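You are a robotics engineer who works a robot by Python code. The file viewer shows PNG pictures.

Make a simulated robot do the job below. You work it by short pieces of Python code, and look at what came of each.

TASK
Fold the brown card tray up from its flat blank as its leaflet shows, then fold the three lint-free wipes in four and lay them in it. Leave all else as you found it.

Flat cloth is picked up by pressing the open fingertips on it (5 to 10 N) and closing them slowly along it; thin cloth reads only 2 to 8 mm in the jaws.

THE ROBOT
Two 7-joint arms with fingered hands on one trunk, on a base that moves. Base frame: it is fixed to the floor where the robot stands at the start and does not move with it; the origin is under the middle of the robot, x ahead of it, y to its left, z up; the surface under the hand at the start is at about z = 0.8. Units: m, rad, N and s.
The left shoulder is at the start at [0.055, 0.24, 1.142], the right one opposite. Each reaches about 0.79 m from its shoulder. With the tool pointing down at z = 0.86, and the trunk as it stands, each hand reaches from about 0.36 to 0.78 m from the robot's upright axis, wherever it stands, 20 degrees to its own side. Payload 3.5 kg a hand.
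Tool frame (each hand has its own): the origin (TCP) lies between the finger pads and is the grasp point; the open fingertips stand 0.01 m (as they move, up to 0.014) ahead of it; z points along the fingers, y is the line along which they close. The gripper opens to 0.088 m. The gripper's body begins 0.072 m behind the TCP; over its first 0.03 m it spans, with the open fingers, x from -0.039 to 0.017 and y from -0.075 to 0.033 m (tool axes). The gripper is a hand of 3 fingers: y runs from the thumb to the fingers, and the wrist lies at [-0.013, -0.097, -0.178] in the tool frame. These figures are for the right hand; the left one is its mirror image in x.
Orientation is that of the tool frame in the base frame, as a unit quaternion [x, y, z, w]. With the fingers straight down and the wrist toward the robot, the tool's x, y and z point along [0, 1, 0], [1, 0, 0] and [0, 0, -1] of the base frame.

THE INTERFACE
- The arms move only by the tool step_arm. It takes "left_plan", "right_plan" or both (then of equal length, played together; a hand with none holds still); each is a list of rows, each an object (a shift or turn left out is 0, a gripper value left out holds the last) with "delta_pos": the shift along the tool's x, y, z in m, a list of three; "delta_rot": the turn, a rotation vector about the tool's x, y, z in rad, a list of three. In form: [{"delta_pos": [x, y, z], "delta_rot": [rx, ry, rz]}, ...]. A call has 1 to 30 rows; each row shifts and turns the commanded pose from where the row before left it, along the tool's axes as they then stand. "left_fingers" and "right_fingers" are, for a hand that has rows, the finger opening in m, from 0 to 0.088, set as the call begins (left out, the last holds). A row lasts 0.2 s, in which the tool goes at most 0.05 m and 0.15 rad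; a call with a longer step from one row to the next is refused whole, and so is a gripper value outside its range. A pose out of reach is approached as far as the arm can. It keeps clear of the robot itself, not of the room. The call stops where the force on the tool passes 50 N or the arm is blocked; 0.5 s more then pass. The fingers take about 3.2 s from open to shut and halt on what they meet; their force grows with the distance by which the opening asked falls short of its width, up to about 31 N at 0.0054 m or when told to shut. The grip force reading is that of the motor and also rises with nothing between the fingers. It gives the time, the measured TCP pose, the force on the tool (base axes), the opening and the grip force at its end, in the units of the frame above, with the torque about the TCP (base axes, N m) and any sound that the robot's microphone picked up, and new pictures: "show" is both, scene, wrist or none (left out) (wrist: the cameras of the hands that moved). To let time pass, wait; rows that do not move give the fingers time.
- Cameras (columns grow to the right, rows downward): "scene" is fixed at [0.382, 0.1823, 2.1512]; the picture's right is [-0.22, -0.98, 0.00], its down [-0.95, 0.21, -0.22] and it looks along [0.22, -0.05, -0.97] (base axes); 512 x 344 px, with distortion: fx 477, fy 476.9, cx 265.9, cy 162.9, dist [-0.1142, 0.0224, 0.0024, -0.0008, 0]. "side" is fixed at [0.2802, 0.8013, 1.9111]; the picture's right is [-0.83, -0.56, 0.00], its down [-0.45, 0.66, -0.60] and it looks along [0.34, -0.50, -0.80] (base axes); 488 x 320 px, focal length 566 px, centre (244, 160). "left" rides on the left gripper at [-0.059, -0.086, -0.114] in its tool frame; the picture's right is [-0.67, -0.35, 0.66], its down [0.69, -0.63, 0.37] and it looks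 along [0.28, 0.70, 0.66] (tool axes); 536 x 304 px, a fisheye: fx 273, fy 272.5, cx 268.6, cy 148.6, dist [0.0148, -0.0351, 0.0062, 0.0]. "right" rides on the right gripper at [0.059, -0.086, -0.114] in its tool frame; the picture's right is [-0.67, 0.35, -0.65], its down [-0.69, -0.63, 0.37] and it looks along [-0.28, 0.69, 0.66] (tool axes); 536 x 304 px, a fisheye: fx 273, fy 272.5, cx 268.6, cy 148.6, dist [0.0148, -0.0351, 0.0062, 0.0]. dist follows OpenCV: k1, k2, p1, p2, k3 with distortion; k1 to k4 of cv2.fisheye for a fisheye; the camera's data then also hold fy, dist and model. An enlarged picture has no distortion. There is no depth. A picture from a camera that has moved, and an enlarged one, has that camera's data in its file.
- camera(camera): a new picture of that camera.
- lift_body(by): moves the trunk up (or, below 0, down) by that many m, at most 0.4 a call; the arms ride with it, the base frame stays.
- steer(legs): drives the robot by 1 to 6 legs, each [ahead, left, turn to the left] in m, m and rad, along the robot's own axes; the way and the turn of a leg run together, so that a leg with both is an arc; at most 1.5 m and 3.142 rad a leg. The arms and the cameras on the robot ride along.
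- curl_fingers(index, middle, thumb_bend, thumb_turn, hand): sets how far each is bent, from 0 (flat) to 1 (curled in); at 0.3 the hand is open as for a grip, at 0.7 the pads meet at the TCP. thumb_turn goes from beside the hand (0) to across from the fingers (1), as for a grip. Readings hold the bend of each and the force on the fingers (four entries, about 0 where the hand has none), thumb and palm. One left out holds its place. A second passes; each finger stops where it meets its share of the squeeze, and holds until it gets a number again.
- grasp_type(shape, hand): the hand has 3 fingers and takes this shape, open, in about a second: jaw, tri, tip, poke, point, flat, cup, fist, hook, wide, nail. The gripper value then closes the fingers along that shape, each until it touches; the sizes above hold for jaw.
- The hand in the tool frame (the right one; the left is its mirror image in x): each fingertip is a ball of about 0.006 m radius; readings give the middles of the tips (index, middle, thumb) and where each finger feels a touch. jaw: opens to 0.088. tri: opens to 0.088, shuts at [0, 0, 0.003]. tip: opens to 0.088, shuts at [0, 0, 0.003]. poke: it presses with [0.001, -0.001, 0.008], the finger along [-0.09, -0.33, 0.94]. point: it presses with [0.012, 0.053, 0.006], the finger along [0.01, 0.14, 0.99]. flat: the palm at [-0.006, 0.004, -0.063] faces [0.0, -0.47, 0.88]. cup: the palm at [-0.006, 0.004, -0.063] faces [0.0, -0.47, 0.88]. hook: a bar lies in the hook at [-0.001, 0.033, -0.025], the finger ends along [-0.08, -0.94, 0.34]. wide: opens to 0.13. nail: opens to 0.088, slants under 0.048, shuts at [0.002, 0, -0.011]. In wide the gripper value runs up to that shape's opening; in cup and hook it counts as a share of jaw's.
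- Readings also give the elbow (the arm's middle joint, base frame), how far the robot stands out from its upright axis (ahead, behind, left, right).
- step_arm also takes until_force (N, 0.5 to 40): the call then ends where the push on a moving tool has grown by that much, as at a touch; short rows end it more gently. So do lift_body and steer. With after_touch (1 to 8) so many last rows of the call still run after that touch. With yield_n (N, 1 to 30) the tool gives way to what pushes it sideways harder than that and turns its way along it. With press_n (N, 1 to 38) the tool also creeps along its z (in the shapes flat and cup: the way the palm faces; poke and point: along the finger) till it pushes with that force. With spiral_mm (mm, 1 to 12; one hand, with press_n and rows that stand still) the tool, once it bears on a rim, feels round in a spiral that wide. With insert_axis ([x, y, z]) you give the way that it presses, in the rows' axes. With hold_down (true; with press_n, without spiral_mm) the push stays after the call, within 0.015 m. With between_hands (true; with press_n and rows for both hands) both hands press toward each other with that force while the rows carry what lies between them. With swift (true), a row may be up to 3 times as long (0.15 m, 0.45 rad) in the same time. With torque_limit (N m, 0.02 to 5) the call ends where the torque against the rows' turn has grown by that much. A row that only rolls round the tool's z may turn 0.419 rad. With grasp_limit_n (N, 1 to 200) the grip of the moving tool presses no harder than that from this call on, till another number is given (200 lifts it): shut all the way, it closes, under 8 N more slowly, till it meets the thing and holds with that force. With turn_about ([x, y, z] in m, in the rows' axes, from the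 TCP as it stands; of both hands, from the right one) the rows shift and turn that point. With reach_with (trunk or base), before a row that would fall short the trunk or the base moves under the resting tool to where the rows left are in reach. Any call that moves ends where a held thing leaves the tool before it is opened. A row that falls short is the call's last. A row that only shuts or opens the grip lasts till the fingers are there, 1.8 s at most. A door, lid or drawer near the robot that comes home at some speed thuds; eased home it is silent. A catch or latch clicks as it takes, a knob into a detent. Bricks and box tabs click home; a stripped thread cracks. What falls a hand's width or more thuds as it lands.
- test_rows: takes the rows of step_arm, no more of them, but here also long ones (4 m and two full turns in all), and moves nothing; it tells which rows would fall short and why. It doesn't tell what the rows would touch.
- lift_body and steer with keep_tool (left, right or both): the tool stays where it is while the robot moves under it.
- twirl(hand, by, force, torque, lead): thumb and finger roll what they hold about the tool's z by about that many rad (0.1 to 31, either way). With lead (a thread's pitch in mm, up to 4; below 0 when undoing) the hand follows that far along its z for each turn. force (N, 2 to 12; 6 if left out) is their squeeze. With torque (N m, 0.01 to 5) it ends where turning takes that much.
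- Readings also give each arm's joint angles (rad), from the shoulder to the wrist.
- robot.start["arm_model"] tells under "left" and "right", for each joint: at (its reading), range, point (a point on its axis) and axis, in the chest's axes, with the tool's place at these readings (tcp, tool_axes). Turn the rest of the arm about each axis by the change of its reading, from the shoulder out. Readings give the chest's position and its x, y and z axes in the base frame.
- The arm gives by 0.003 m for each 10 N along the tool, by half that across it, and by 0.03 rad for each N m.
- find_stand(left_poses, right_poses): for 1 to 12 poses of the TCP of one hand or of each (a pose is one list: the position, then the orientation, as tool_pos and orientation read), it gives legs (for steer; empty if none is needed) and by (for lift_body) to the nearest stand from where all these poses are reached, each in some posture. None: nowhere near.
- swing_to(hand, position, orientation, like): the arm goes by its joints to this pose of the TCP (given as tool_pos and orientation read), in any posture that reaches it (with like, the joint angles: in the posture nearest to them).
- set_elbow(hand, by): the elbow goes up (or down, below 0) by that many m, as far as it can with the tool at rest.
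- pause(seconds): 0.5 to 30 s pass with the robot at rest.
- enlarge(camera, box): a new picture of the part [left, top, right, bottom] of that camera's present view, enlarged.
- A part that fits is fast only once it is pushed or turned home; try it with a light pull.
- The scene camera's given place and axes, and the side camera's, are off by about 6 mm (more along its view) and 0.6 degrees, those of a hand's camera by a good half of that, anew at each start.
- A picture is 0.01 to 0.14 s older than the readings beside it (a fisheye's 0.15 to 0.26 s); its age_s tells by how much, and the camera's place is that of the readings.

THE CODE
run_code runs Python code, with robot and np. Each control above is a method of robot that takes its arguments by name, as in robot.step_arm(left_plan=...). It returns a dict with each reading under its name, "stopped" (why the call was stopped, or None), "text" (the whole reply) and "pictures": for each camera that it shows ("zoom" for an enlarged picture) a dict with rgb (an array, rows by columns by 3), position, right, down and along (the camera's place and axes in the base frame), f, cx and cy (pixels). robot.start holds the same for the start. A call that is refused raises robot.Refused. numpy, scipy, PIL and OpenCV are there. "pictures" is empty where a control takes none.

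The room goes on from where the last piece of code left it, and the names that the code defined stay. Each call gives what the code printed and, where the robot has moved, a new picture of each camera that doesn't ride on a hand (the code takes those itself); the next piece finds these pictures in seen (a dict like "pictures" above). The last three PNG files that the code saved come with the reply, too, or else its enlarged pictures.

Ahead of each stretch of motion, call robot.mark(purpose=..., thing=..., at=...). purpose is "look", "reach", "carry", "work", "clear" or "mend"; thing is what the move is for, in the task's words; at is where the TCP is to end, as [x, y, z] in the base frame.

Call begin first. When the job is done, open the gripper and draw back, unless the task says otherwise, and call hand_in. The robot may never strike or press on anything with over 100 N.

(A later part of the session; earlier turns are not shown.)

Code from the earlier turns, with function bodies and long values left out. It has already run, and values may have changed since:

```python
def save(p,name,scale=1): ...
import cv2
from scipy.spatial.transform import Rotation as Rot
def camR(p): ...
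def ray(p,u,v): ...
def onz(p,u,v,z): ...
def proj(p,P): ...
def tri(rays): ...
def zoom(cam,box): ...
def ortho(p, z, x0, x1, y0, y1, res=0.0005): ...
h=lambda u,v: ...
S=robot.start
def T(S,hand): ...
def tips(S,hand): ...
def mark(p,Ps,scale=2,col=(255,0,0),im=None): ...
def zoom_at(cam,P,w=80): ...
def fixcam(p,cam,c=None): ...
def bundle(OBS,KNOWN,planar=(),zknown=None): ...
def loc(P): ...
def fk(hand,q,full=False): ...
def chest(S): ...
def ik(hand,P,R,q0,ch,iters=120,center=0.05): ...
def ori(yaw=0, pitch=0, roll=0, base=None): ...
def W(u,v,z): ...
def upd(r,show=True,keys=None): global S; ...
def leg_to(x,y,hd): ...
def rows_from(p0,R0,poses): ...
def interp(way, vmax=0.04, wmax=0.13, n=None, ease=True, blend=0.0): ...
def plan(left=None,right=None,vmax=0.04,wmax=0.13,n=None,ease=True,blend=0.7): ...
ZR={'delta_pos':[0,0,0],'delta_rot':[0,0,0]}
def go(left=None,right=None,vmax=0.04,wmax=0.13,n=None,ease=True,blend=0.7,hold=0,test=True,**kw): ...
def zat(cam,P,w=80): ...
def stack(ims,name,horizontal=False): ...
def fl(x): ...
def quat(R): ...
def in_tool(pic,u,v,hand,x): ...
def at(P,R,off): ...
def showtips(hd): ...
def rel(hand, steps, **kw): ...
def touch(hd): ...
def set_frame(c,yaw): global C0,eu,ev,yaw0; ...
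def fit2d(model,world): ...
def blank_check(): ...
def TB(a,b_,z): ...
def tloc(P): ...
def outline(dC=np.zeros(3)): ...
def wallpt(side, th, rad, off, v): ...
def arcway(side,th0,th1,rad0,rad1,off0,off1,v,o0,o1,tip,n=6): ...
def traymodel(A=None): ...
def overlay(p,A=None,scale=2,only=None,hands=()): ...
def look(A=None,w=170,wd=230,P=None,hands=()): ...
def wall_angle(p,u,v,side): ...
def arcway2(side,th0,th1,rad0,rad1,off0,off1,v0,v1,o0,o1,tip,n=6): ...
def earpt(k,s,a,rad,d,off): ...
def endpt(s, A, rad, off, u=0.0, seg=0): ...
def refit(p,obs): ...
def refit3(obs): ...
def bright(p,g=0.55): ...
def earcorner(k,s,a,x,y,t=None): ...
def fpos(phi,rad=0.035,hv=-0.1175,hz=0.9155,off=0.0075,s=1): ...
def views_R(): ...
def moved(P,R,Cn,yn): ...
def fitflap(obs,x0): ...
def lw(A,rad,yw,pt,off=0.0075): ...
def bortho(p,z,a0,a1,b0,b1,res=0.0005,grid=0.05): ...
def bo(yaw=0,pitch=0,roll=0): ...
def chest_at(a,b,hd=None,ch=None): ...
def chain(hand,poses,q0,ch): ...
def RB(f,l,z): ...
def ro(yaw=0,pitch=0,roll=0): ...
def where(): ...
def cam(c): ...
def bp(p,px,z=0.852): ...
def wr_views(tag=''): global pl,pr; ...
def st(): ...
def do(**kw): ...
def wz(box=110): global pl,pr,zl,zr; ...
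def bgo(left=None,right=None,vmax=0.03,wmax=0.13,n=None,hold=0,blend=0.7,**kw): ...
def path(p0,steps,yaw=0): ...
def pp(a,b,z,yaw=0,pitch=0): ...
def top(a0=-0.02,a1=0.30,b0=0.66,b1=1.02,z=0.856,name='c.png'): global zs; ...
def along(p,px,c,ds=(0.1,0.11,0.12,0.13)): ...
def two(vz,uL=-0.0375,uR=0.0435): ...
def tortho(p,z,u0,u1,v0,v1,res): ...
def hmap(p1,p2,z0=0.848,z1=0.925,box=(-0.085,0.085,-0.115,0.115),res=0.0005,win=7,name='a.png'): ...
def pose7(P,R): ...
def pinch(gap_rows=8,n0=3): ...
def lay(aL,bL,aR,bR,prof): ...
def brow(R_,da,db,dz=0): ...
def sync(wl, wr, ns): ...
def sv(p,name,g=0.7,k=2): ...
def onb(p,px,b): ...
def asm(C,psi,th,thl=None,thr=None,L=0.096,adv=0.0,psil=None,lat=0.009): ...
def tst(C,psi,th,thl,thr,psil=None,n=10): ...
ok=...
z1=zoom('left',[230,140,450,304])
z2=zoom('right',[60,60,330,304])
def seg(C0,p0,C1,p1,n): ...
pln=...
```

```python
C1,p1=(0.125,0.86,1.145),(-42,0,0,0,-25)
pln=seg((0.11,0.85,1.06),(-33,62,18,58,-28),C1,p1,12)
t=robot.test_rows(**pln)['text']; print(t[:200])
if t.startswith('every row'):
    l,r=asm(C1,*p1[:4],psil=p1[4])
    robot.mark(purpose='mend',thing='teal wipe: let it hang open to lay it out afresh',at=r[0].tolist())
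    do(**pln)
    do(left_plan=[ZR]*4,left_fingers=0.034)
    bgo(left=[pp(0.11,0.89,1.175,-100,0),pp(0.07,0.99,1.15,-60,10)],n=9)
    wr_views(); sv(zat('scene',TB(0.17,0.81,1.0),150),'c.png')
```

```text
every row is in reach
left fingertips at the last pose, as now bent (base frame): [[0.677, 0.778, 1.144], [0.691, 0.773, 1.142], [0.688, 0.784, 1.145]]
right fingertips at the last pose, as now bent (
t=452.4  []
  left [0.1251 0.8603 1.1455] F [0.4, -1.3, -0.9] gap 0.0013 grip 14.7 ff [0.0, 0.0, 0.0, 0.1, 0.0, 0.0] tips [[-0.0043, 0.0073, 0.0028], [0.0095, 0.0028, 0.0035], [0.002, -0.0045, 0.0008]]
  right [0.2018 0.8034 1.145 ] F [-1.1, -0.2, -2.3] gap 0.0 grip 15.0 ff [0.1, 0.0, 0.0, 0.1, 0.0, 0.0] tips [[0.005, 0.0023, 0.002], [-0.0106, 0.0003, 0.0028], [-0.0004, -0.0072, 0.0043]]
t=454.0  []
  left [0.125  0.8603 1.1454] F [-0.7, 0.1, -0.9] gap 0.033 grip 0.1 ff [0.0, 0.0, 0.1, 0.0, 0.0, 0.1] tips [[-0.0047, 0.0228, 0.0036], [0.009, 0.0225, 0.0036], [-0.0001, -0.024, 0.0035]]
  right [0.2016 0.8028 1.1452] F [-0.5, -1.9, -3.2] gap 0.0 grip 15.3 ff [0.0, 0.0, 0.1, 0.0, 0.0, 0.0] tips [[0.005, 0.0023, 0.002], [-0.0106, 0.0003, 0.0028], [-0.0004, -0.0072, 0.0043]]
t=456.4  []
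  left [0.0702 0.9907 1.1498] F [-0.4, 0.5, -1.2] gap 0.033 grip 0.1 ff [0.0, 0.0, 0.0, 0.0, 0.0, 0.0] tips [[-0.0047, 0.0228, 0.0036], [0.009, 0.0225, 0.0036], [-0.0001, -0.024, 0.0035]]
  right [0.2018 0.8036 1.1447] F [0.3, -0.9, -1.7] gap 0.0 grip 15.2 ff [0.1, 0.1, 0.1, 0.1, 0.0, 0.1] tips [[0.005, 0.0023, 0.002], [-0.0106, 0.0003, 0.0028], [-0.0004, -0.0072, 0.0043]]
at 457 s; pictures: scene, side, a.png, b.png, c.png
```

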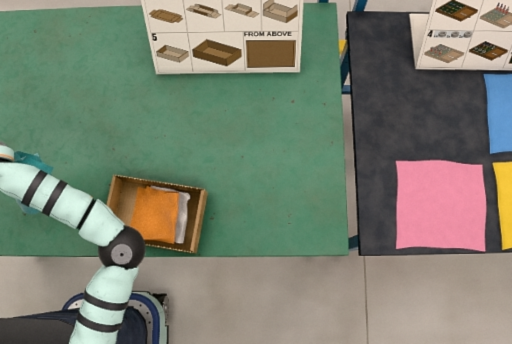

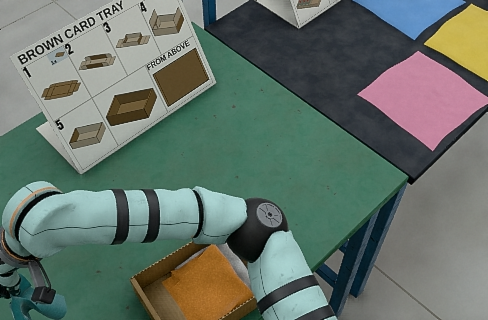

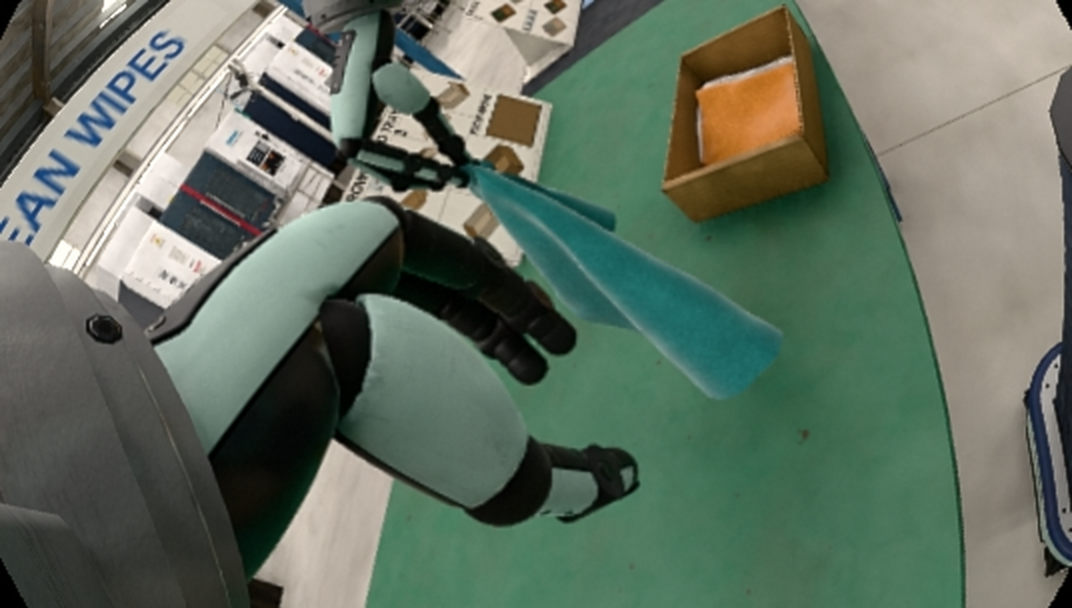

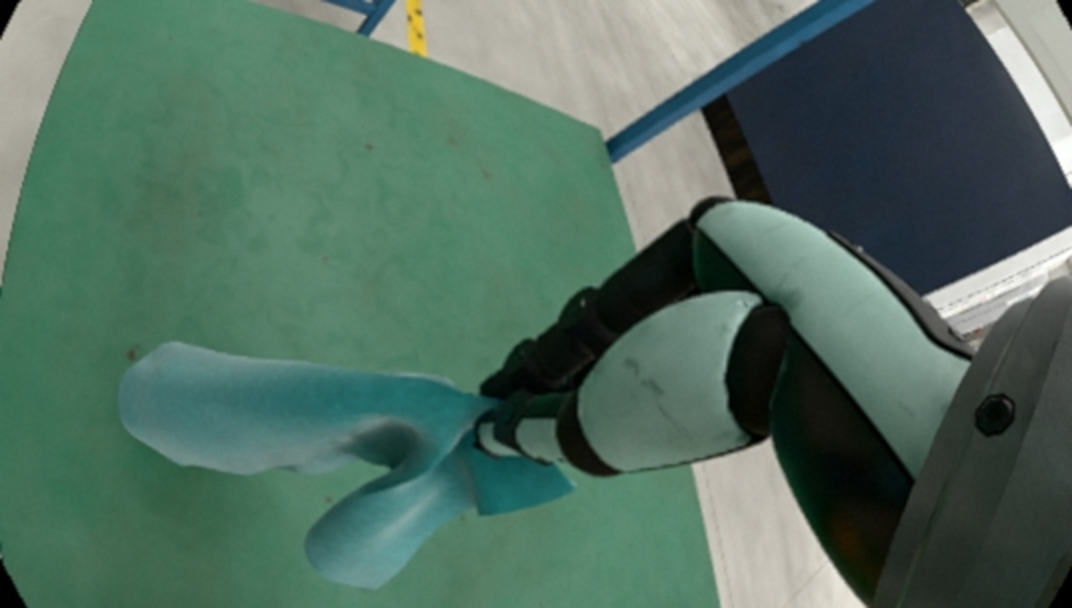

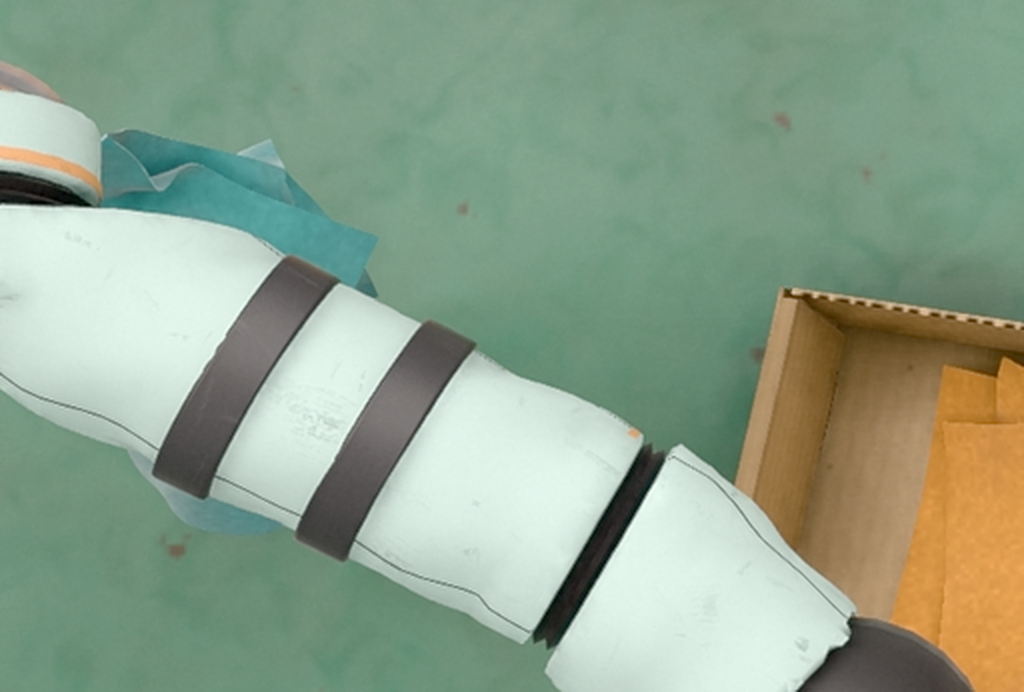

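```python
zL=fixcam(zoom('left',[225,60,405,220]),'left'); zR=fixcam(zoom('right',[50,140,300,304]),'right'); zS=zat('side',TB(0.19,0.81,1.0),110)
sv(zL,'a.png'); sv(zR,'b.png'); sv(zS,'c.png')
print(zL['rgb'].shape,zR['rgb'].shape,zS['rgb'].shape)
```

```text
(536, 536, 3) (536, 536, 3) (320, 488, 3)
at 460 s; pictures: a.png, b.png, c.png
```

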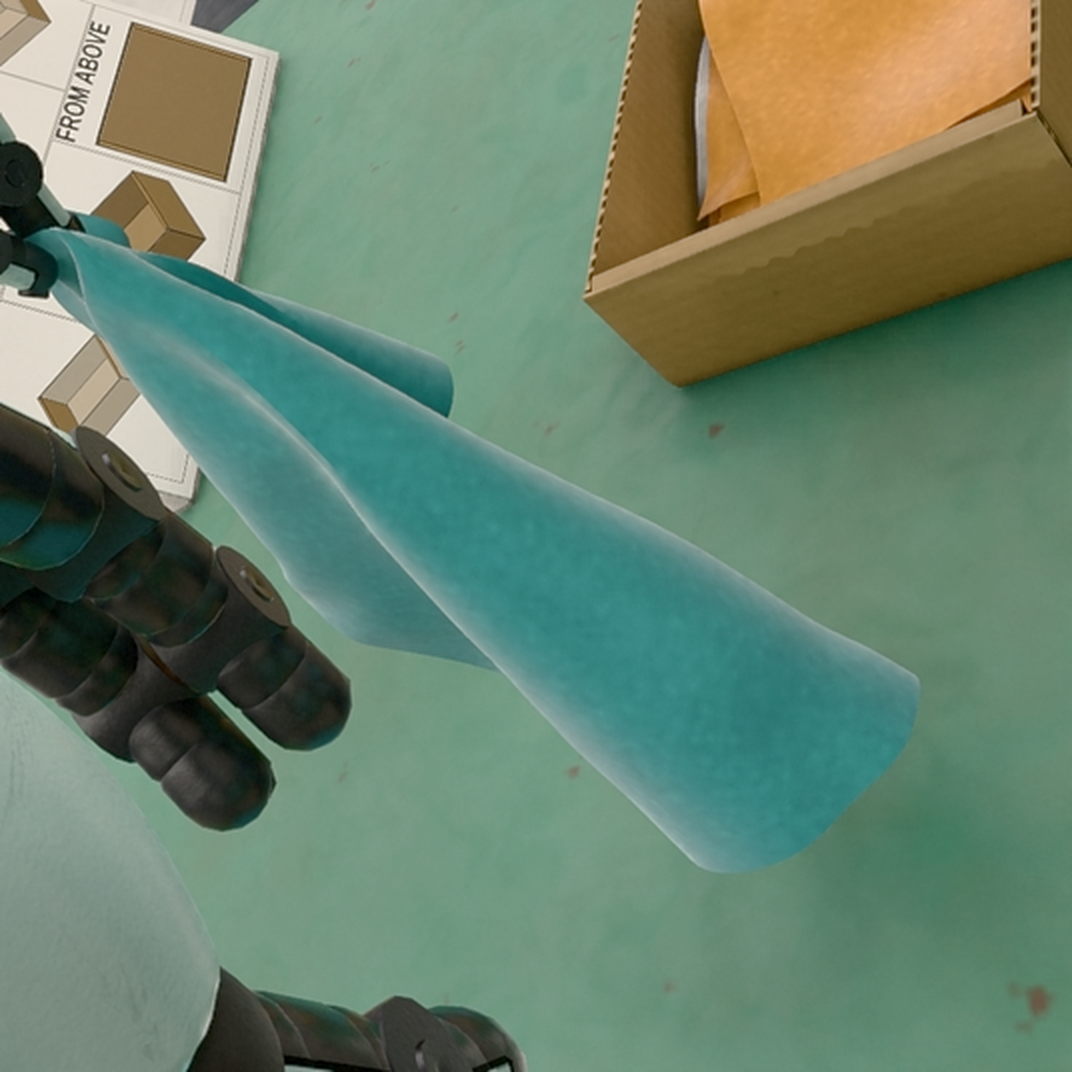

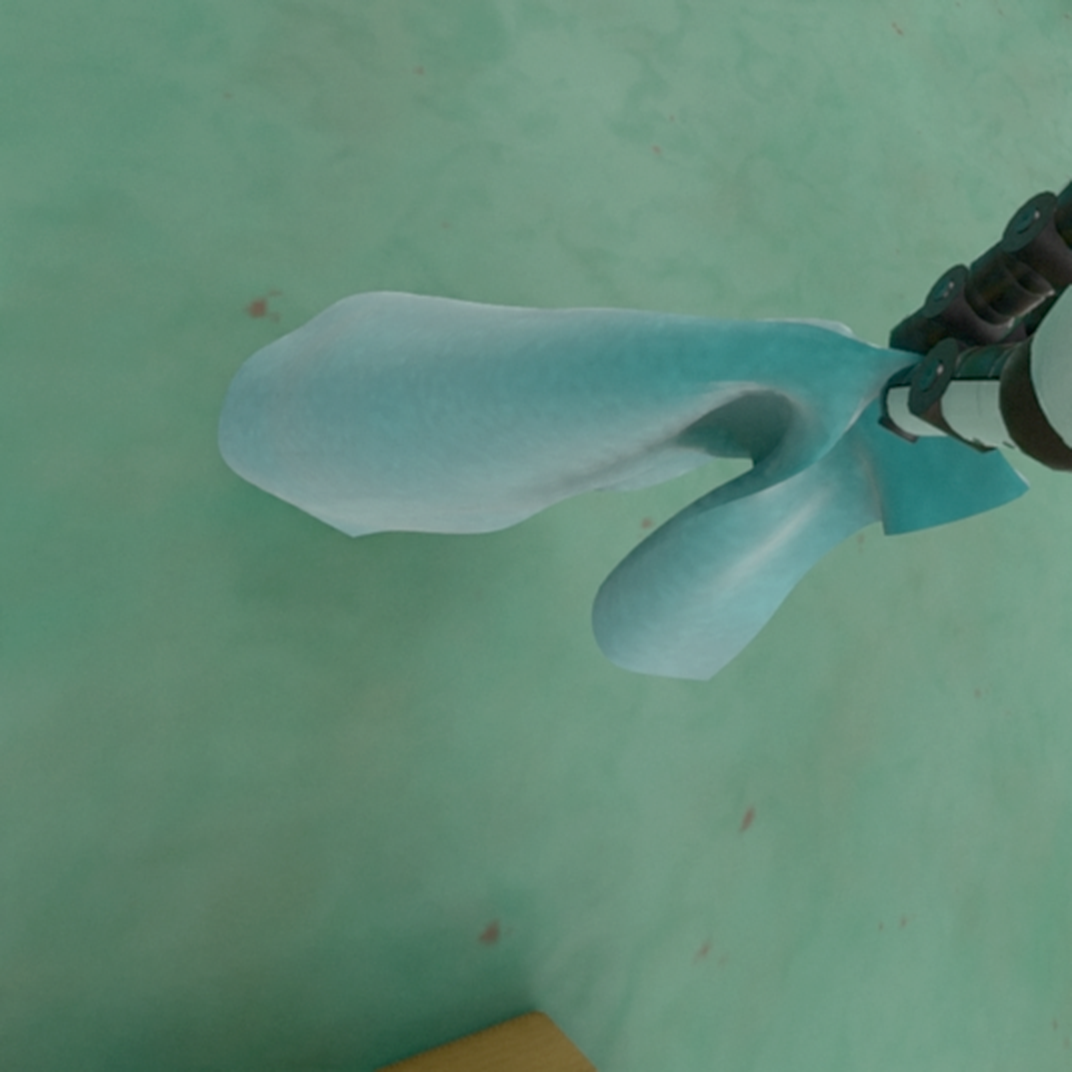

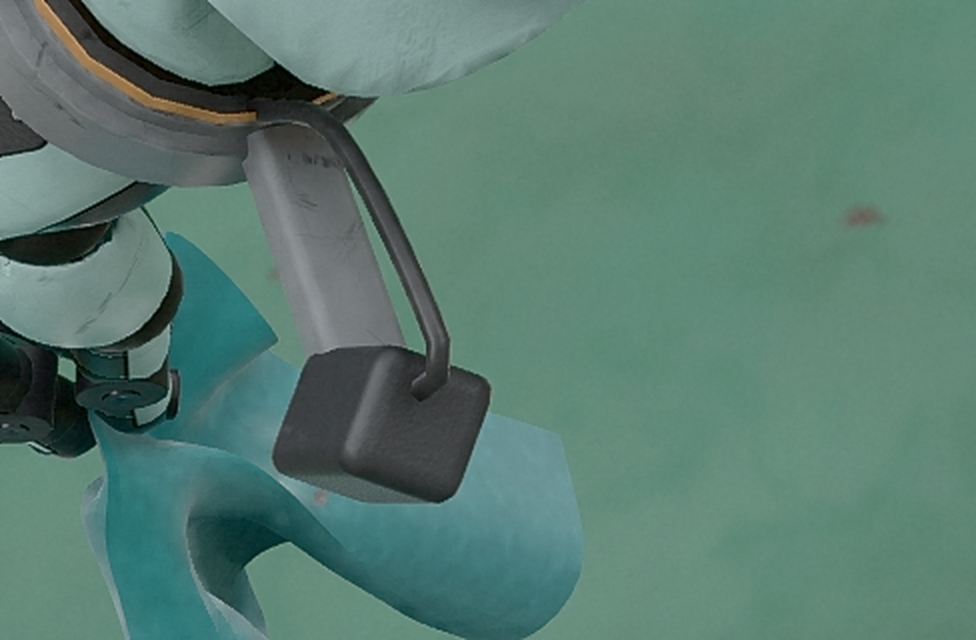

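```python
eL=np.array([(918,682),(919,705),(912,735),(890,768),(860,798),(830,828),(800,852),(765,867),(725,872),(700,866)],float)
eR=np.array([(385,292),(350,297),(325,310),(300,328),(270,343),(245,362),(228,390),(220,420),(221,450),(238,474),(275,494),(315,515),(355,535)],float)
def dens(e,n=200):
    s=np.r_[0,np.cumsum(np.linalg.norm(np.diff(e,axis=0),axis=1))]; t=np.linspace(0,s[-1],n); return np.c_[np.interp(t,s,e[:,0]),np.interp(t,s,e[:,1])]
P0=T(S,'right')[0]
dL=dens(eL)
for px in eR:
    rr=ray(zR,*h(*px)); res=[]
    for q in dL:
        P,e=tri([rr,ray(zL,*h(*q))]); res.append((e[0],P,q))
    es=np.array([r[0] for r in res])
    idx=[i for i in range(len(es)) if (i==0 or es[i]<es[i-1]) and (i==len(es)-1 or es[i]<es[i+1]) and es[i]<0.004]
    print(px,[(tloc(res[i][1]).round(3).tolist(),round(float(np.linalg.norm(res[i][1]-P0)),3),round(es[i],4),res[i][2].round().tolist()) for i in idx])
def sph(p,px,r,c=P0):
    o,d=ray(p,*h(*px)); b=d@(o-c); q=b*b-((o-c)@(o-c)-r*r); return tloc(o+d*(-b+np.sqrt(q)))
for px in eR: print(px,sph(zR,px,0.24).round(3),sph(zR,px,0.265).round(3))
for px in eL: print('L',px,sph(zL,px,0.24).round(3))
print('B',tri([ray(zR,*h(708,680)),ray(zS,*h(562,435))]) , tloc(tri([ray(zR,*h(708,680)),ray(zS,*h(562,435))])[0]))
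```

```text
[385. 292.] [([0.142, 0.882, 0.923], 0.242, np.float64(0.0), [770.0, 865.0])]
[350. 297.] [([0.132, 0.88, 0.924], 0.244, np.float64(0.0001), [804.0, 849.0])]
[325. 310.] [([0.126, 0.876, 0.923], 0.245, np.float64(0.0), [828.0, 829.0])]
[300. 328.] [([0.12, 0.87, 0.921], 0.247, np.float64(0.0), [852.0, 806.0])]
[270. 343.] [([0.112, 0.865, 0.922], 0.248, np.float64(0.0001), [877.0, 781.0])]
[245. 362.] [([0.107, 0.859, 0.921], 0.249, np.float64(0.0001), [898.0, 756.0])]
[228. 390.] [([0.104, 0.851, 0.917], 0.252, np.float64(0.0), [913.0, 731.0])]
[220. 420.] [([0.103, 0.842, 0.914], 0.254, np.float64(0.0001), [919.0, 706.0])]
[221. 450.] [([0.104, 0.833, 0.91], 0.256, np.float64(0.0), [918.0, 684.0])]
[238. 474.] [([0.109, 0.827, 0.898], 0.264, np.float64(0.0001), [918.0, 687.0])]
[275. 494.] [([0.119, 0.821, 0.875], 0.282, np.float64(0.0001), [917.0, 716.0])]
[315. 515.] [([0.133, 0.814, 0.851], 0.302, np.float64(0.0), [908.0, 741.0])]
[355. 535.] [([0.148, 0.806, 0.827], 0.323, np.float64(0.0001), [894.0, 761.0])]
[385. 292.] [0.142 0.882 0.926] [0.145 0.889 0.9  ]
[350. 297.] [0.132 0.879 0.928] [0.134 0.887 0.902]
[325. 310.] [0.125 0.874 0.928] [0.127 0.882 0.903]
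[300. 328.] [0.119 0.868 0.929] [0.121 0.875 0.903]
[270. 343.] [0.112 0.863 0.93 ] [0.113 0.869 0.904]
[245. 362.] [0.107 0.857 0.931] [0.107 0.863 0.904]
[228. 390.] [0.104 0.849 0.93 ] [0.104 0.854 0.904]
[220. 420.] [0.103 0.84  0.929] [0.103 0.844 0.902]
[221. 450.] [0.104 0.831 0.927] [0.104 0.835 0.9  ]
[238. 474.] [0.108 0.824 0.925] [0.109 0.827 0.898]
[275. 494.] [0.117 0.817 0.92 ] [0.119 0.82  0.894]
[315. 515.] [0.128 0.809 0.916] [0.13  0.811 0.89 ]
[355. 535.] [0.139 0.801 0.913] [0.142 0.803 0.887]
L [918. 682.] [0.094 0.849 0.935]
L [919. 705.] [0.093 0.857 0.937]
L [912. 735.] [0.096 0.865 0.938]
L [890. 768.] [0.102 0.871 0.937]
L [860. 798.] [0.112 0.876 0.934]
L [830. 828.] [0.121 0.881 0.932]
L [800. 852.] [0.13  0.884 0.93 ]
L [765. 867.] [0.141 0.884 0.927]
L [725. 872.] [0.155 0.881 0.922]
L [700. 866.] [0.165 0.876 0.919]
B (array([0.7357, 0.6512, 1.0326]), [np.float64(0.00040486568919403314), np.float64(0.0004048656891943765)]) [0.2021 0.7439 1.0326]
at 460 s; pictures: none, as the robot has not moved
```

```python
Rg=bo(7,0,-63); zt=Rg[:,2]; print('z',(tloc(TB(0,0,1)+zt)-tloc(TB(0,0,1))).round(2),'y',(tloc(TB(0,0,1)+Rg[:,1])-tloc(TB(0,0,1))).round(2))
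Pg=TB(0.151,0.8615,0.943)
robot.mark(purpose='mend',thing='teal wipe: take the middle of the hanging edge',at=Pg.tolist())
Ppre=Pg-0.045*zt
way=[(TB(0.11,0.97,1.04),bo(-20,4,-38)),(Ppre,Rg)]
pln=plan(way+[(Pg,Rg)],None,0.03,0.13)
print(robot.test_rows(**pln)['text'][:300])
bgo(left=way,left_fingers=0.072)
wr_views()
```

```text
z [ 0.11 -0.88 -0.45] y [0.99 0.12 0.  ]
every row is in reach
left fingertips at the last pose, as now bent (base frame): [[0.732, 0.77, 0.946], [0.733, 0.776, 0.934], [0.686, 0.776, 0.942]]
t=462.8  []
  left [0.1457 0.9008 0.9641] F [0.7, 1.3, -0.9] gap 0.073 grip 0.2 ff [0.0, 0.0, 0.0, 0.0, 0.0, 0.1] tips [[-0.0042, 0.0417, 0.0026], [0.0085, 0.0423, 0.0027], [0.0, -0.0427, 0.003]]
  right [0.2013 0.8034 1.145 ] F [0.7, -1.0, -1.6] gap 0.0 grip 15.0 ff [0.0, 0.0, 0.0, 0.0, 0.0, 0.0] tips [[0.005, 0.0023, 0.002], [-0.0106, 0.0003, 0.0028], [-0.0004, -0.0072, 0.0043]]
at 463 s; pictures: scene, side, a.png, b.png
```

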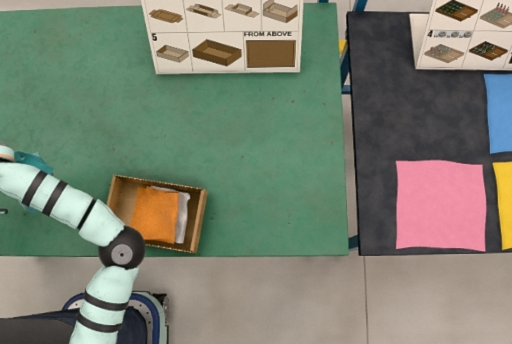

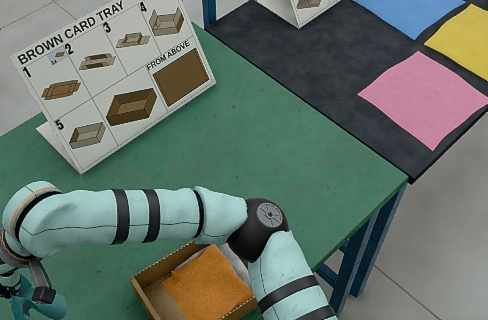

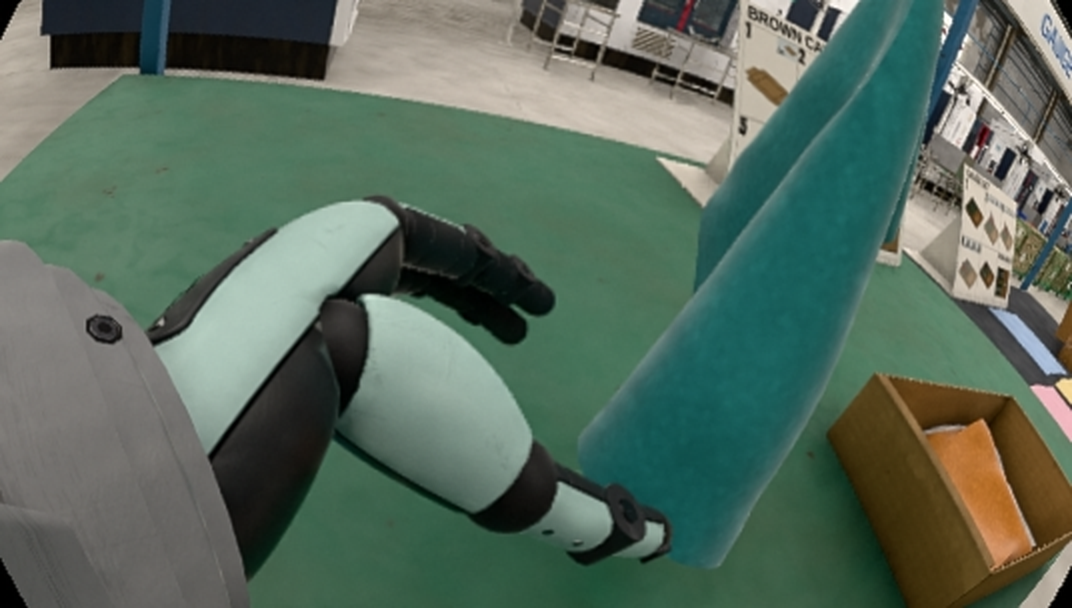

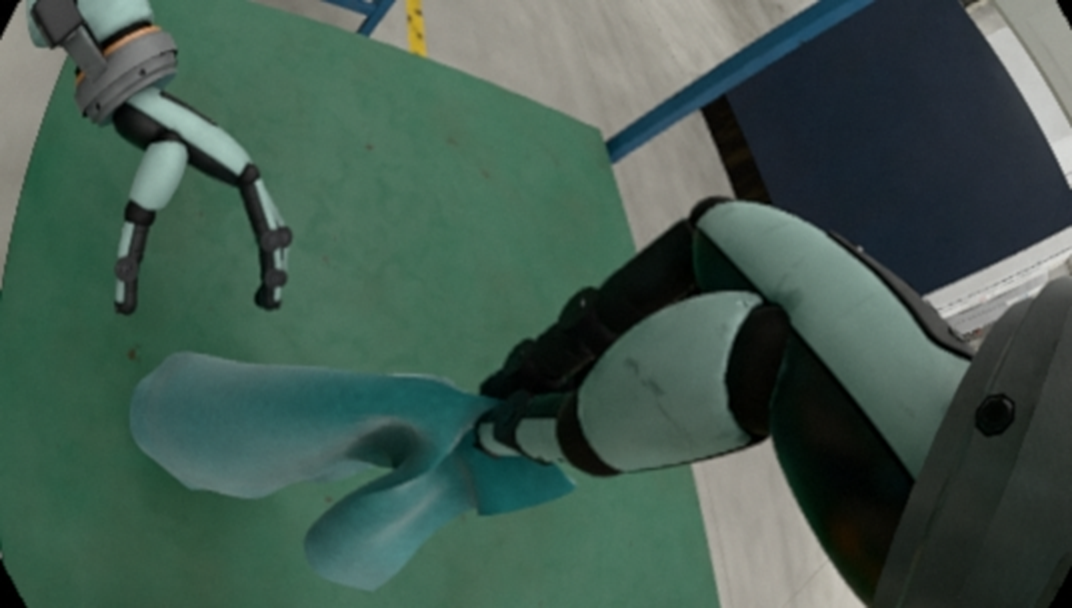

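```python
def tubeext(p):
    im=p['rgb'].astype(int); m=(im[...,2]>im[...,0]+12)&(im[...,2]>0.88*im[...,1]); m[:160]=0; m[:,135:]=0; m[:,:40]=0; m[270:]=0
    m=cv2.morphologyEx(m.astype(np.uint8),cv2.MORPH_OPEN,np.ones((5,5)))
    ys,xs=np.nonzero(m); return xs.min(),ys.min(),ys.max()
for i in range(8):
    r=robot.camera(camera='right'); print(tubeext(r['pictures']['right']),end=' ')
r=upd(robot.pause(seconds=3),show=False); print()
for i in range(8):
    r=robot.camera(camera='right'); print(tubeext(r['pictures']['right']),end=' ')
zL=fixcam(zoom('left',[250,120,430,304]),'left'); zR=fixcam(zoom('right',[30,90,230,290]),'right')
sv(zL,'a.png'); sv(zR,'b.png')
```

```text
(np.int64(65), np.int64(176), np.int64(248)) (np.int64(65), np.int64(176), np.int64(248)) (np.int64(65), np.int64(176), np.int64(248)) (np.int64(65), np.int64(176), np.int64(248)) (np.int64(65), np.int64(176), np.int64(248)) (np.int64(65), np.int64(176), np.int64(248)) (np.int64(65), np.int64(176), np.int64(248)) (np.int64(65), np.int64(176), np.int64(248)) 
(np.int64(64), np.int64(175), np.int64(248)) (np.int64(64), np.int64(175), np.int64(248)) (np.int64(64), np.int64(175), np.int64(248)) (np.int64(64), np.int64(175), np.int64(248)) (np.int64(64), np.int64(175), np.int64(248)) (np.int64(64), np.int64(175), np.int64(248)) (np.int64(64), np.int64(175), np.int64(248)) (np.int64(64), np.int64(175), np.int64(248))
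at 466 s; pictures: scene, side, a.png, b.png
```

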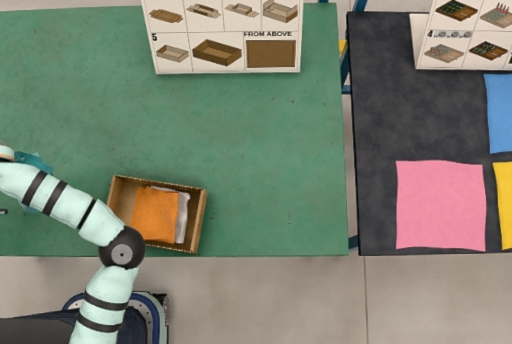

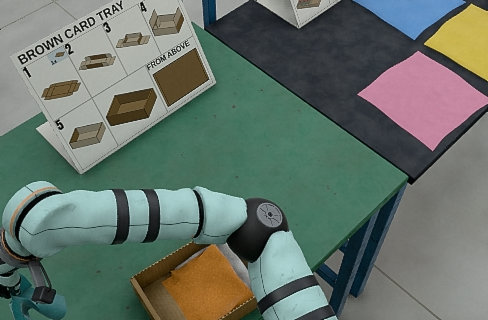

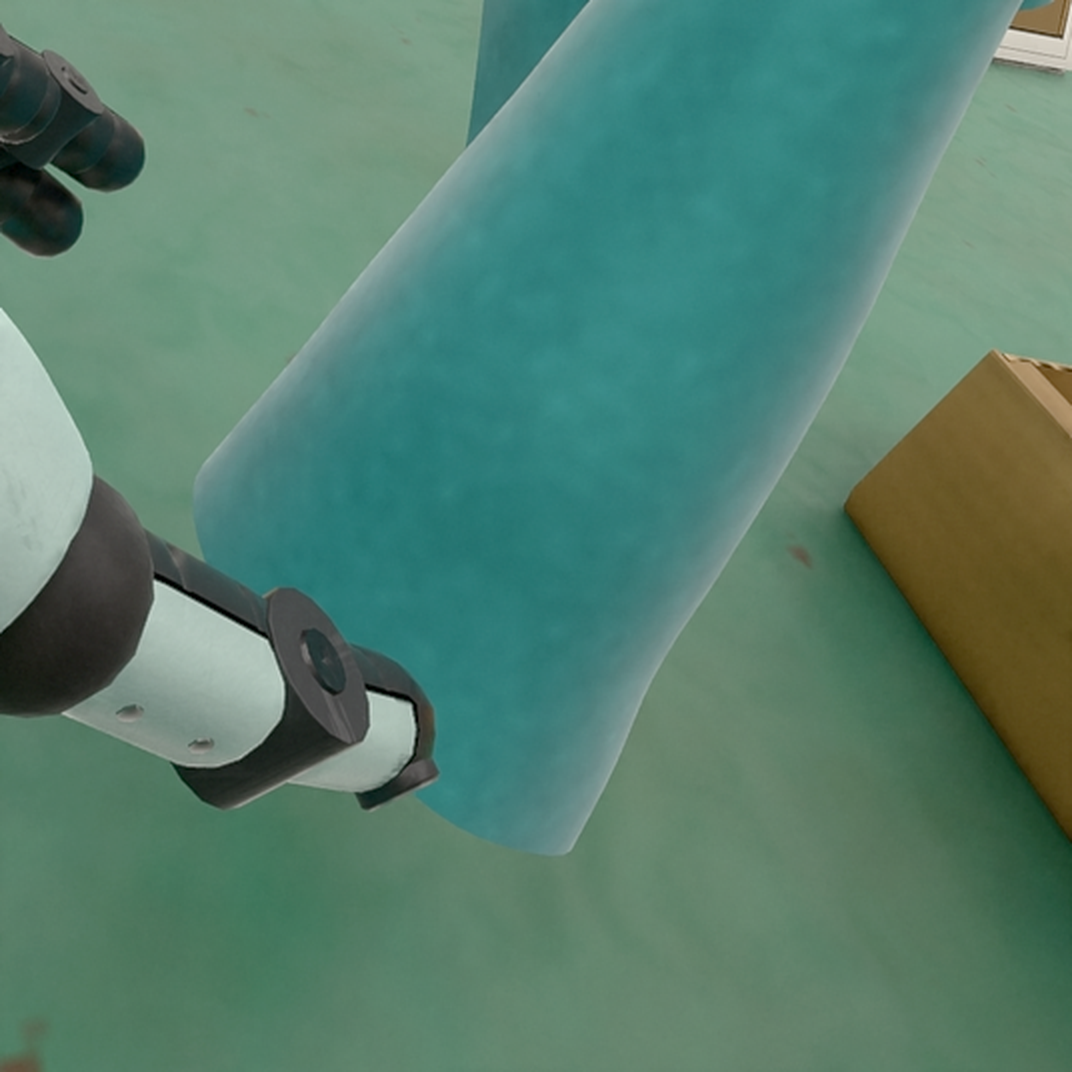

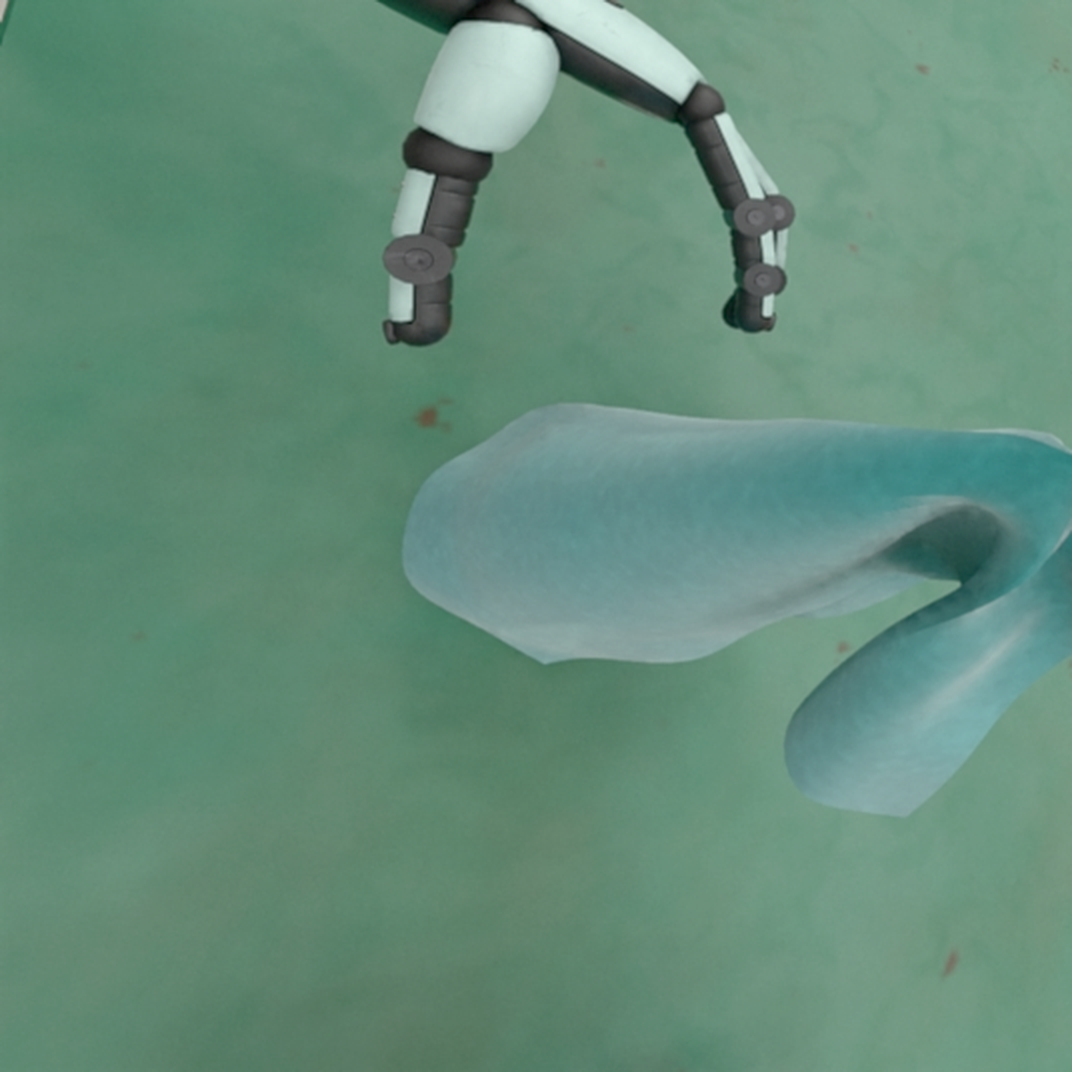

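```python
P0=T(S,'right')[0]
eR=np.array([(575,403),(540,408),(515,422),(490,440),(460,456),(432,474),(412,505),(403,540),(405,572),(422,597),(465,620),(505,642),(545,663)],float)
eL=np.array([(205,463),(195,490),(196,525),(205,560),(300,680),(420,800),(470,833),(520,851),(560,855),(572,850)],float)
dL=dens(eL,300); pts=[]
for px in eR:
    rr=ray(zR,*h(*px)); res=[(lambda P,e:(e[0],P,q))(*tri([rr,ray(zL,*h(*q))])) for q in dL]
    es=np.array([r[0] for r in res]); idx=[i for i in range(len(es)) if (i==0 or es[i]<es[i-1]) and (i==len(es)-1 or es[i]<es[i+1]) and es[i]<0.004]
    print(px,[(tloc(res[i][1]).round(3).tolist(),round(float(np.linalg.norm(res[i][1]-P0)),3),res[i][2].round().tolist()) for i in idx])
rs=[0.242,0.243,0.244,0.245,0.247,0.249,0.251,0.253,0.255,0.257,0.261,0.265,0.269]
E=np.array([sph(zR,px,r) for px,r in zip(eR,rs)]); s=np.r_[0,np.cumsum(np.linalg.norm(np.diff(E[::-1],axis=0),axis=1))][::-1]
for e,si in zip(E,s): print(e.round(3),round(si,3))
for px in eL[:4]: print('L',px,sph(zL,px,0.242).round(3),sph(zL,px,0.246).round(3))
print(np.round([tloc(p) for p in tips(S,'left')],3) if 'tips' in globals() else '')
```

```text
[575. 403.] [([0.145, 0.88, 0.926], 0.239, [220.0, 579.0])]
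[540. 408.] [([0.135, 0.878, 0.928], 0.239, [260.0, 630.0])]
[515. 422.] [([0.129, 0.874, 0.926], 0.241, [296.0, 675.0])]
[490. 440.] [([0.124, 0.869, 0.924], 0.243, [338.0, 718.0])]
[460. 456.] [([0.117, 0.864, 0.924], 0.244, [387.0, 767.0])]
[432. 474.] [([0.111, 0.859, 0.923], 0.246, [435.0, 810.0])]
[412. 505.] [([0.107, 0.85, 0.921], 0.248, [492.0, 841.0])]
[403. 540.] [([0.106, 0.84, 0.917], 0.25, [540.0, 853.0])]
[405. 572.] [([0.108, 0.832, 0.912], 0.253, [565.0, 853.0])]
[422. 597.] [([0.112, 0.825, 0.9], 0.262, [542.0, 853.0])]
[465. 620.] [([0.124, 0.819, 0.878], 0.279, [474.0, 834.0])]
[505. 642.] [([0.137, 0.812, 0.859], 0.293, [431.0, 807.0])]
[545. 663.] [([0.151, 0.803, 0.841], 0.308, [397.0, 777.0])]
[0.145 0.882 0.923] 0.129
[0.136 0.879 0.923] 0.12
[0.13  0.875 0.923] 0.112
[0.124 0.869 0.922] 0.104
[0.117 0.865 0.921] 0.095
[0.111 0.859 0.92 ] 0.087
[0.107 0.851 0.917] 0.078
[0.106 0.841 0.913] 0.067
[0.108 0.832 0.909] 0.057
[0.112 0.825 0.905] 0.048
[0.123 0.817 0.896] 0.032
[0.134 0.809 0.889] 0.016
[0.146 0.801 0.882] 0.0
L [205. 463.] [0.176 0.867 0.913] [0.18  0.864 0.907]
L [195. 490.] [0.169 0.873 0.915] [0.173 0.869 0.909]
L [196. 525.] [0.16  0.876 0.918] [0.164 0.873 0.912]
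L [205. 560.] [0.152 0.878 0.92 ] [0.156 0.874 0.914]
[[0.187 0.902 0.966]
 [0.187 0.908 0.955]
 [0.103 0.893 0.962]]
at 466 s; pictures: none, as the robot has not moved
```

```python
Pg=TB(0.1525,0.858,0.945)
bgo(left=[(Pg,Rg)],n=5,left_fingers=0.078)
do(left_plan=[ZR]*12,left_fingers=0,grasp_limit_n=15)
zL=fixcam(zoom('left',[210,90,430,304]),'left'); zR=fixcam(zoom('right',[30,90,230,290]),'right')
sv(zL,'a.png'); sv(zR,'b.png')
```

```text
t=467.0  []
  left [0.1524 0.8579 0.9447] F [0.4, 0.7, 0.0] gap 0.0785 grip 0.1 ff [0.1, 0.0, 0.1, 0.1, 0.0, 0.0] tips [[-0.0052, 0.0448, 0.003], [0.0091, 0.0452, 0.0041], [0.0001, -0.0458, 0.0034]]
  right [0.2015 0.8031 1.1449] F [0.7, -1.1, -1.7] gap 0.0 grip 14.3 ff [0.1, 0.1, 0.0, 0.0, 0.0, 0.0] tips [[0.005, 0.0023, 0.002], [-0.0106, 0.0003, 0.0028], [-0.0004, -0.0072, 0.0043]]
t=473.0  []
  left [0.1522 0.8581 0.9448] F [0.4, 0.7, 0.3] gap 0.0 grip 14.8 ff [0.0, 0.1, 0.1, 0.0, 0.0, 0.1] tips [[-0.0061, 0.0006, 0.0025], [0.0095, -0.0017, 0.0028], [-0.0001, -0.0088, 0.0034]]
  right [0.2015 0.8032 1.1448] F [0.7, -1.0, -1.8] gap 0.0 grip 15.2 ff [0.0, 0.1, 0.1, 0.0, 0.0, 0.1] tips [[0.005, 0.0023, 0.002], [-0.0106, 0.0003, 0.0028], [-0.0004, -0.0072, 0.0043]]
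at 473 s; pictures: scene, side, a.png, b.png
```

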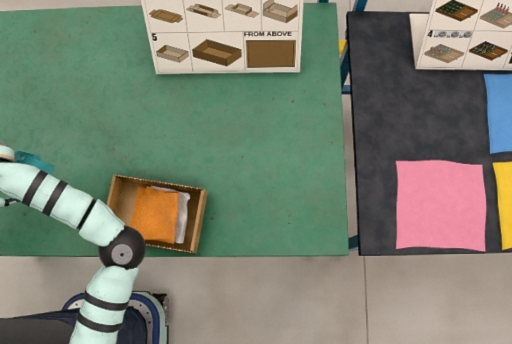

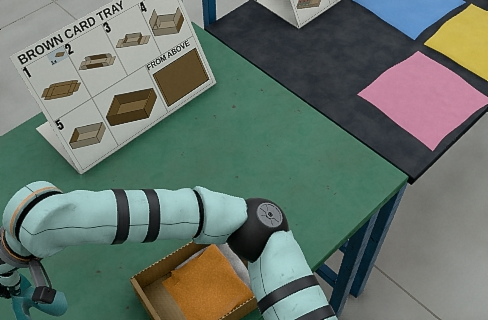

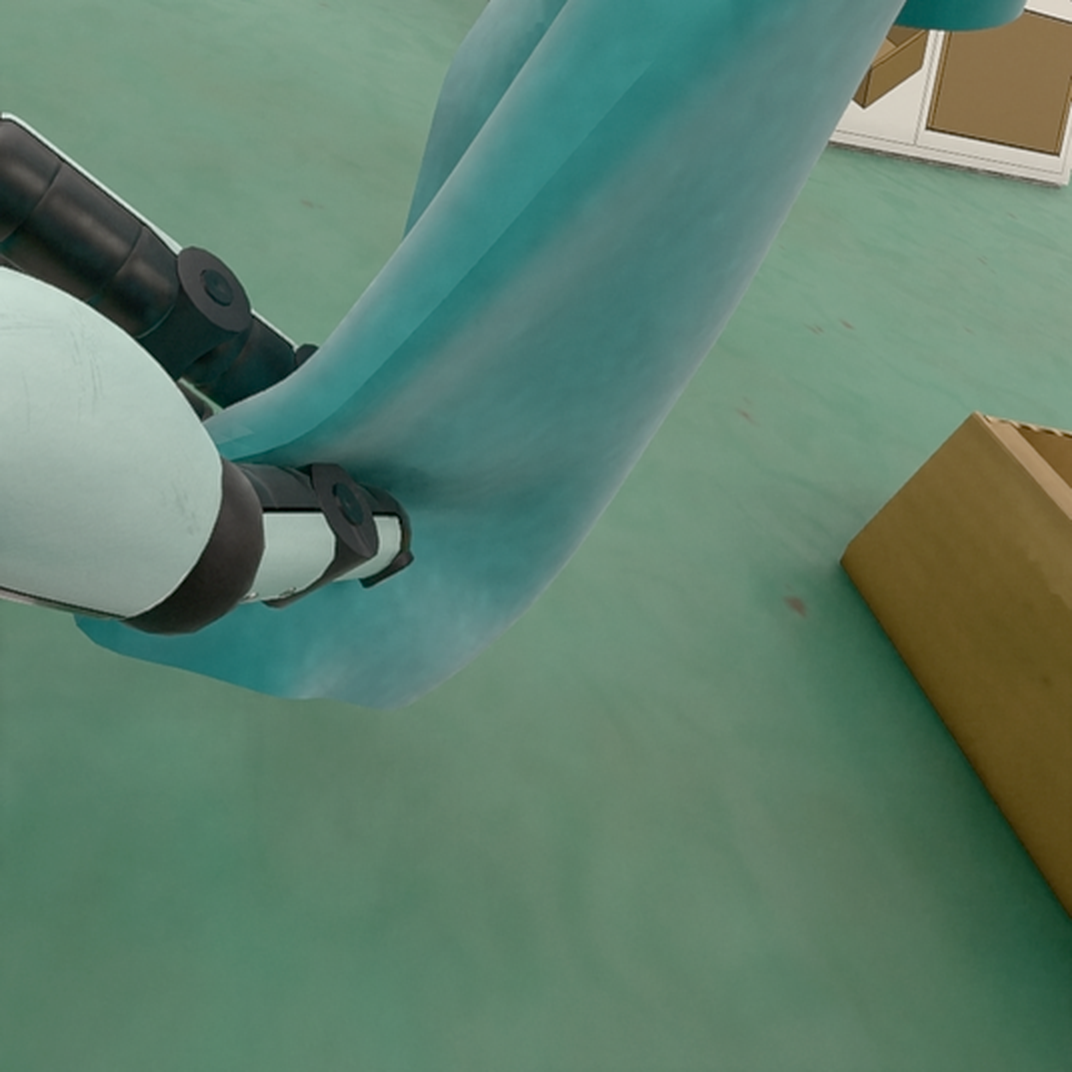

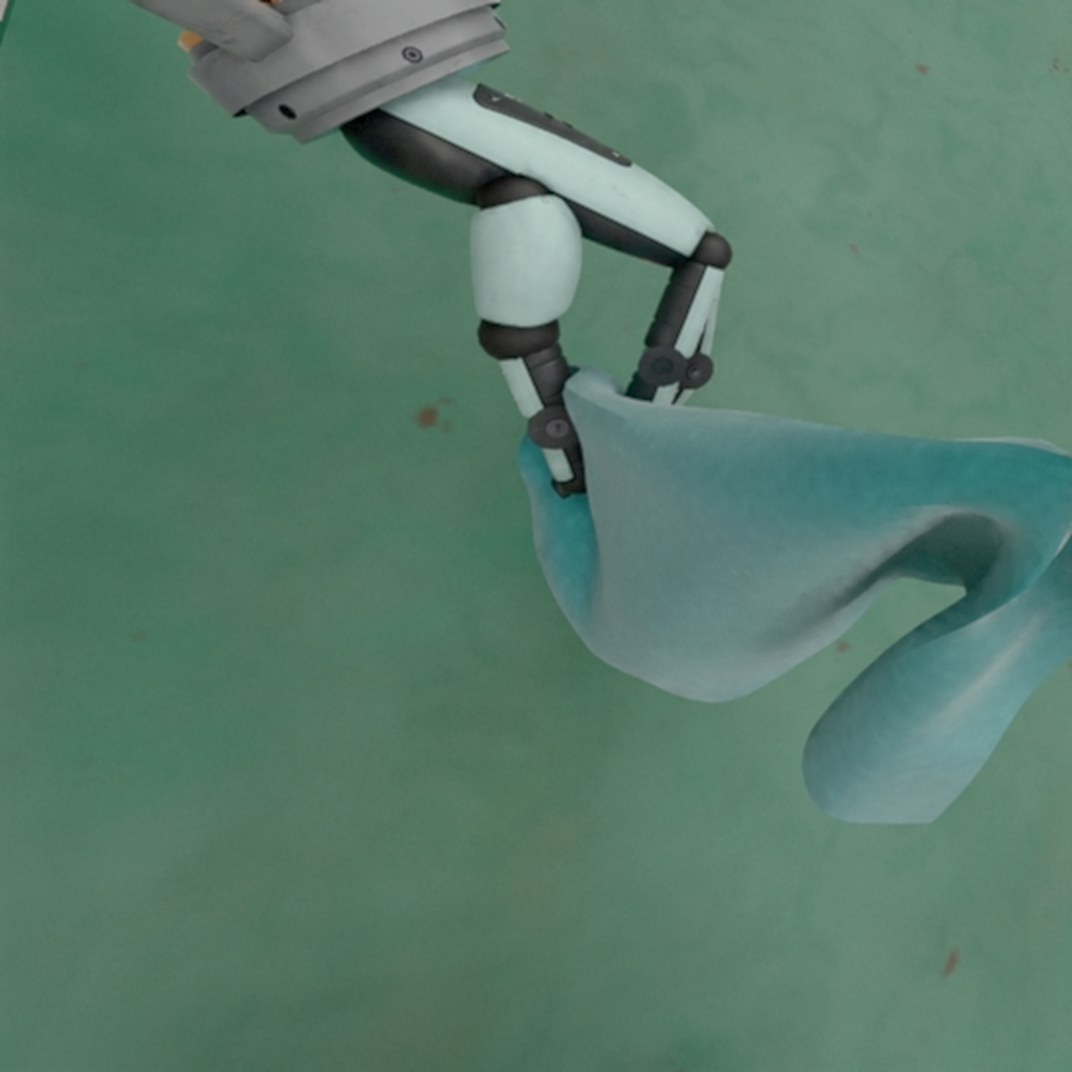

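```python
from scipy.spatial.transform import Slerp
Pl0,Rl0=T(S,'left'); Pr0,Rr0=T(S,'right')
m0=(Pl0+Pr0)/2; m1=TB(0.25,0.84,1.01); d0=Pl0-Pr0; L0=np.linalg.norm(d0); d0/=L0; d1=TB(0,1,0)-TB(0,0,0); d1/=np.linalg.norm(d1)
ax=np.cross(d0,d1); an=np.arccos(d0@d1); ax/=np.linalg.norm(ax)
sl=Slerp([0,1],Rot.from_matrix([Rl0,bo(0)])); sr=Slerp([0,1],Rot.from_matrix([Rr0,bo(0)]))
wl=[];wr=[];n=14
for i in range(1,n+1):
    s=i/n; s=0.5*s+0.5*s*s*(3-2*s)
    d=Rot.from_rotvec(ax*an*s).apply(d0); m=m0+(m1-m0)*s+np.array([0,0,0.025*np.sin(np.pi*s)]); L=L0+(0.210-L0)*min(1,2*s)
    wl.append((m+d*L/2,sl(s).as_matrix())); wr.append((m-d*L/2,sr(s).as_matrix()))
pln={'left_plan':rows_from(Pl0,Rl0,wl)+[ZR]*2,'right_plan':rows_from(Pr0,Rr0,wr)+[ZR]*2}
t=robot.test_rows(**pln)['text']; print(L0,t[:250])
if t.startswith('every row'):
    robot.mark(purpose='mend',thing='teal wipe: hang it folded in half',at=wl[-1][0].tolist())
    do(**pln); wr_views(); sv(zat('scene',TB(0.22,0.82,0.96),150),'c.png')
```

```text
0.21315618686775203 every row is in reach
left fingertips at the last pose, as now bent (base frame): [[0.825, 0.831, 1.007], [0.826, 0.847, 1.007], [0.817, 0.839, 1.006]]
right fingertips at the last pose, as now bent (base frame): [[0.783, 0.637, 1.007], [0.777, 0.622
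t=476.3  []
  left [0.2502 0.944  1.0104] F [0.0, 0.2, -0.3] gap 0.0 grip 14.8 ff [0.0, 0.0, 0.0, 0.1, 0.0, 0.1] tips [[-0.0061, 0.0006, 0.0025], [0.0095, -0.0017, 0.0028], [0.0003, -0.0089, 0.0027]]
  right [0.2494 0.7352 1.0099] F [-0.9, -0.6, -1.0] gap 0.0 grip 15.3 ff [0.1, 0.0, 0.0, 0.1, 0.1, 0.1] tips [[0.005, 0.0023, 0.002], [-0.0106, 0.0003, 0.0028], [-0.0004, -0.0072, 0.0043]]
at 477 s; pictures: scene, side, a.png, b.png, c.png
```

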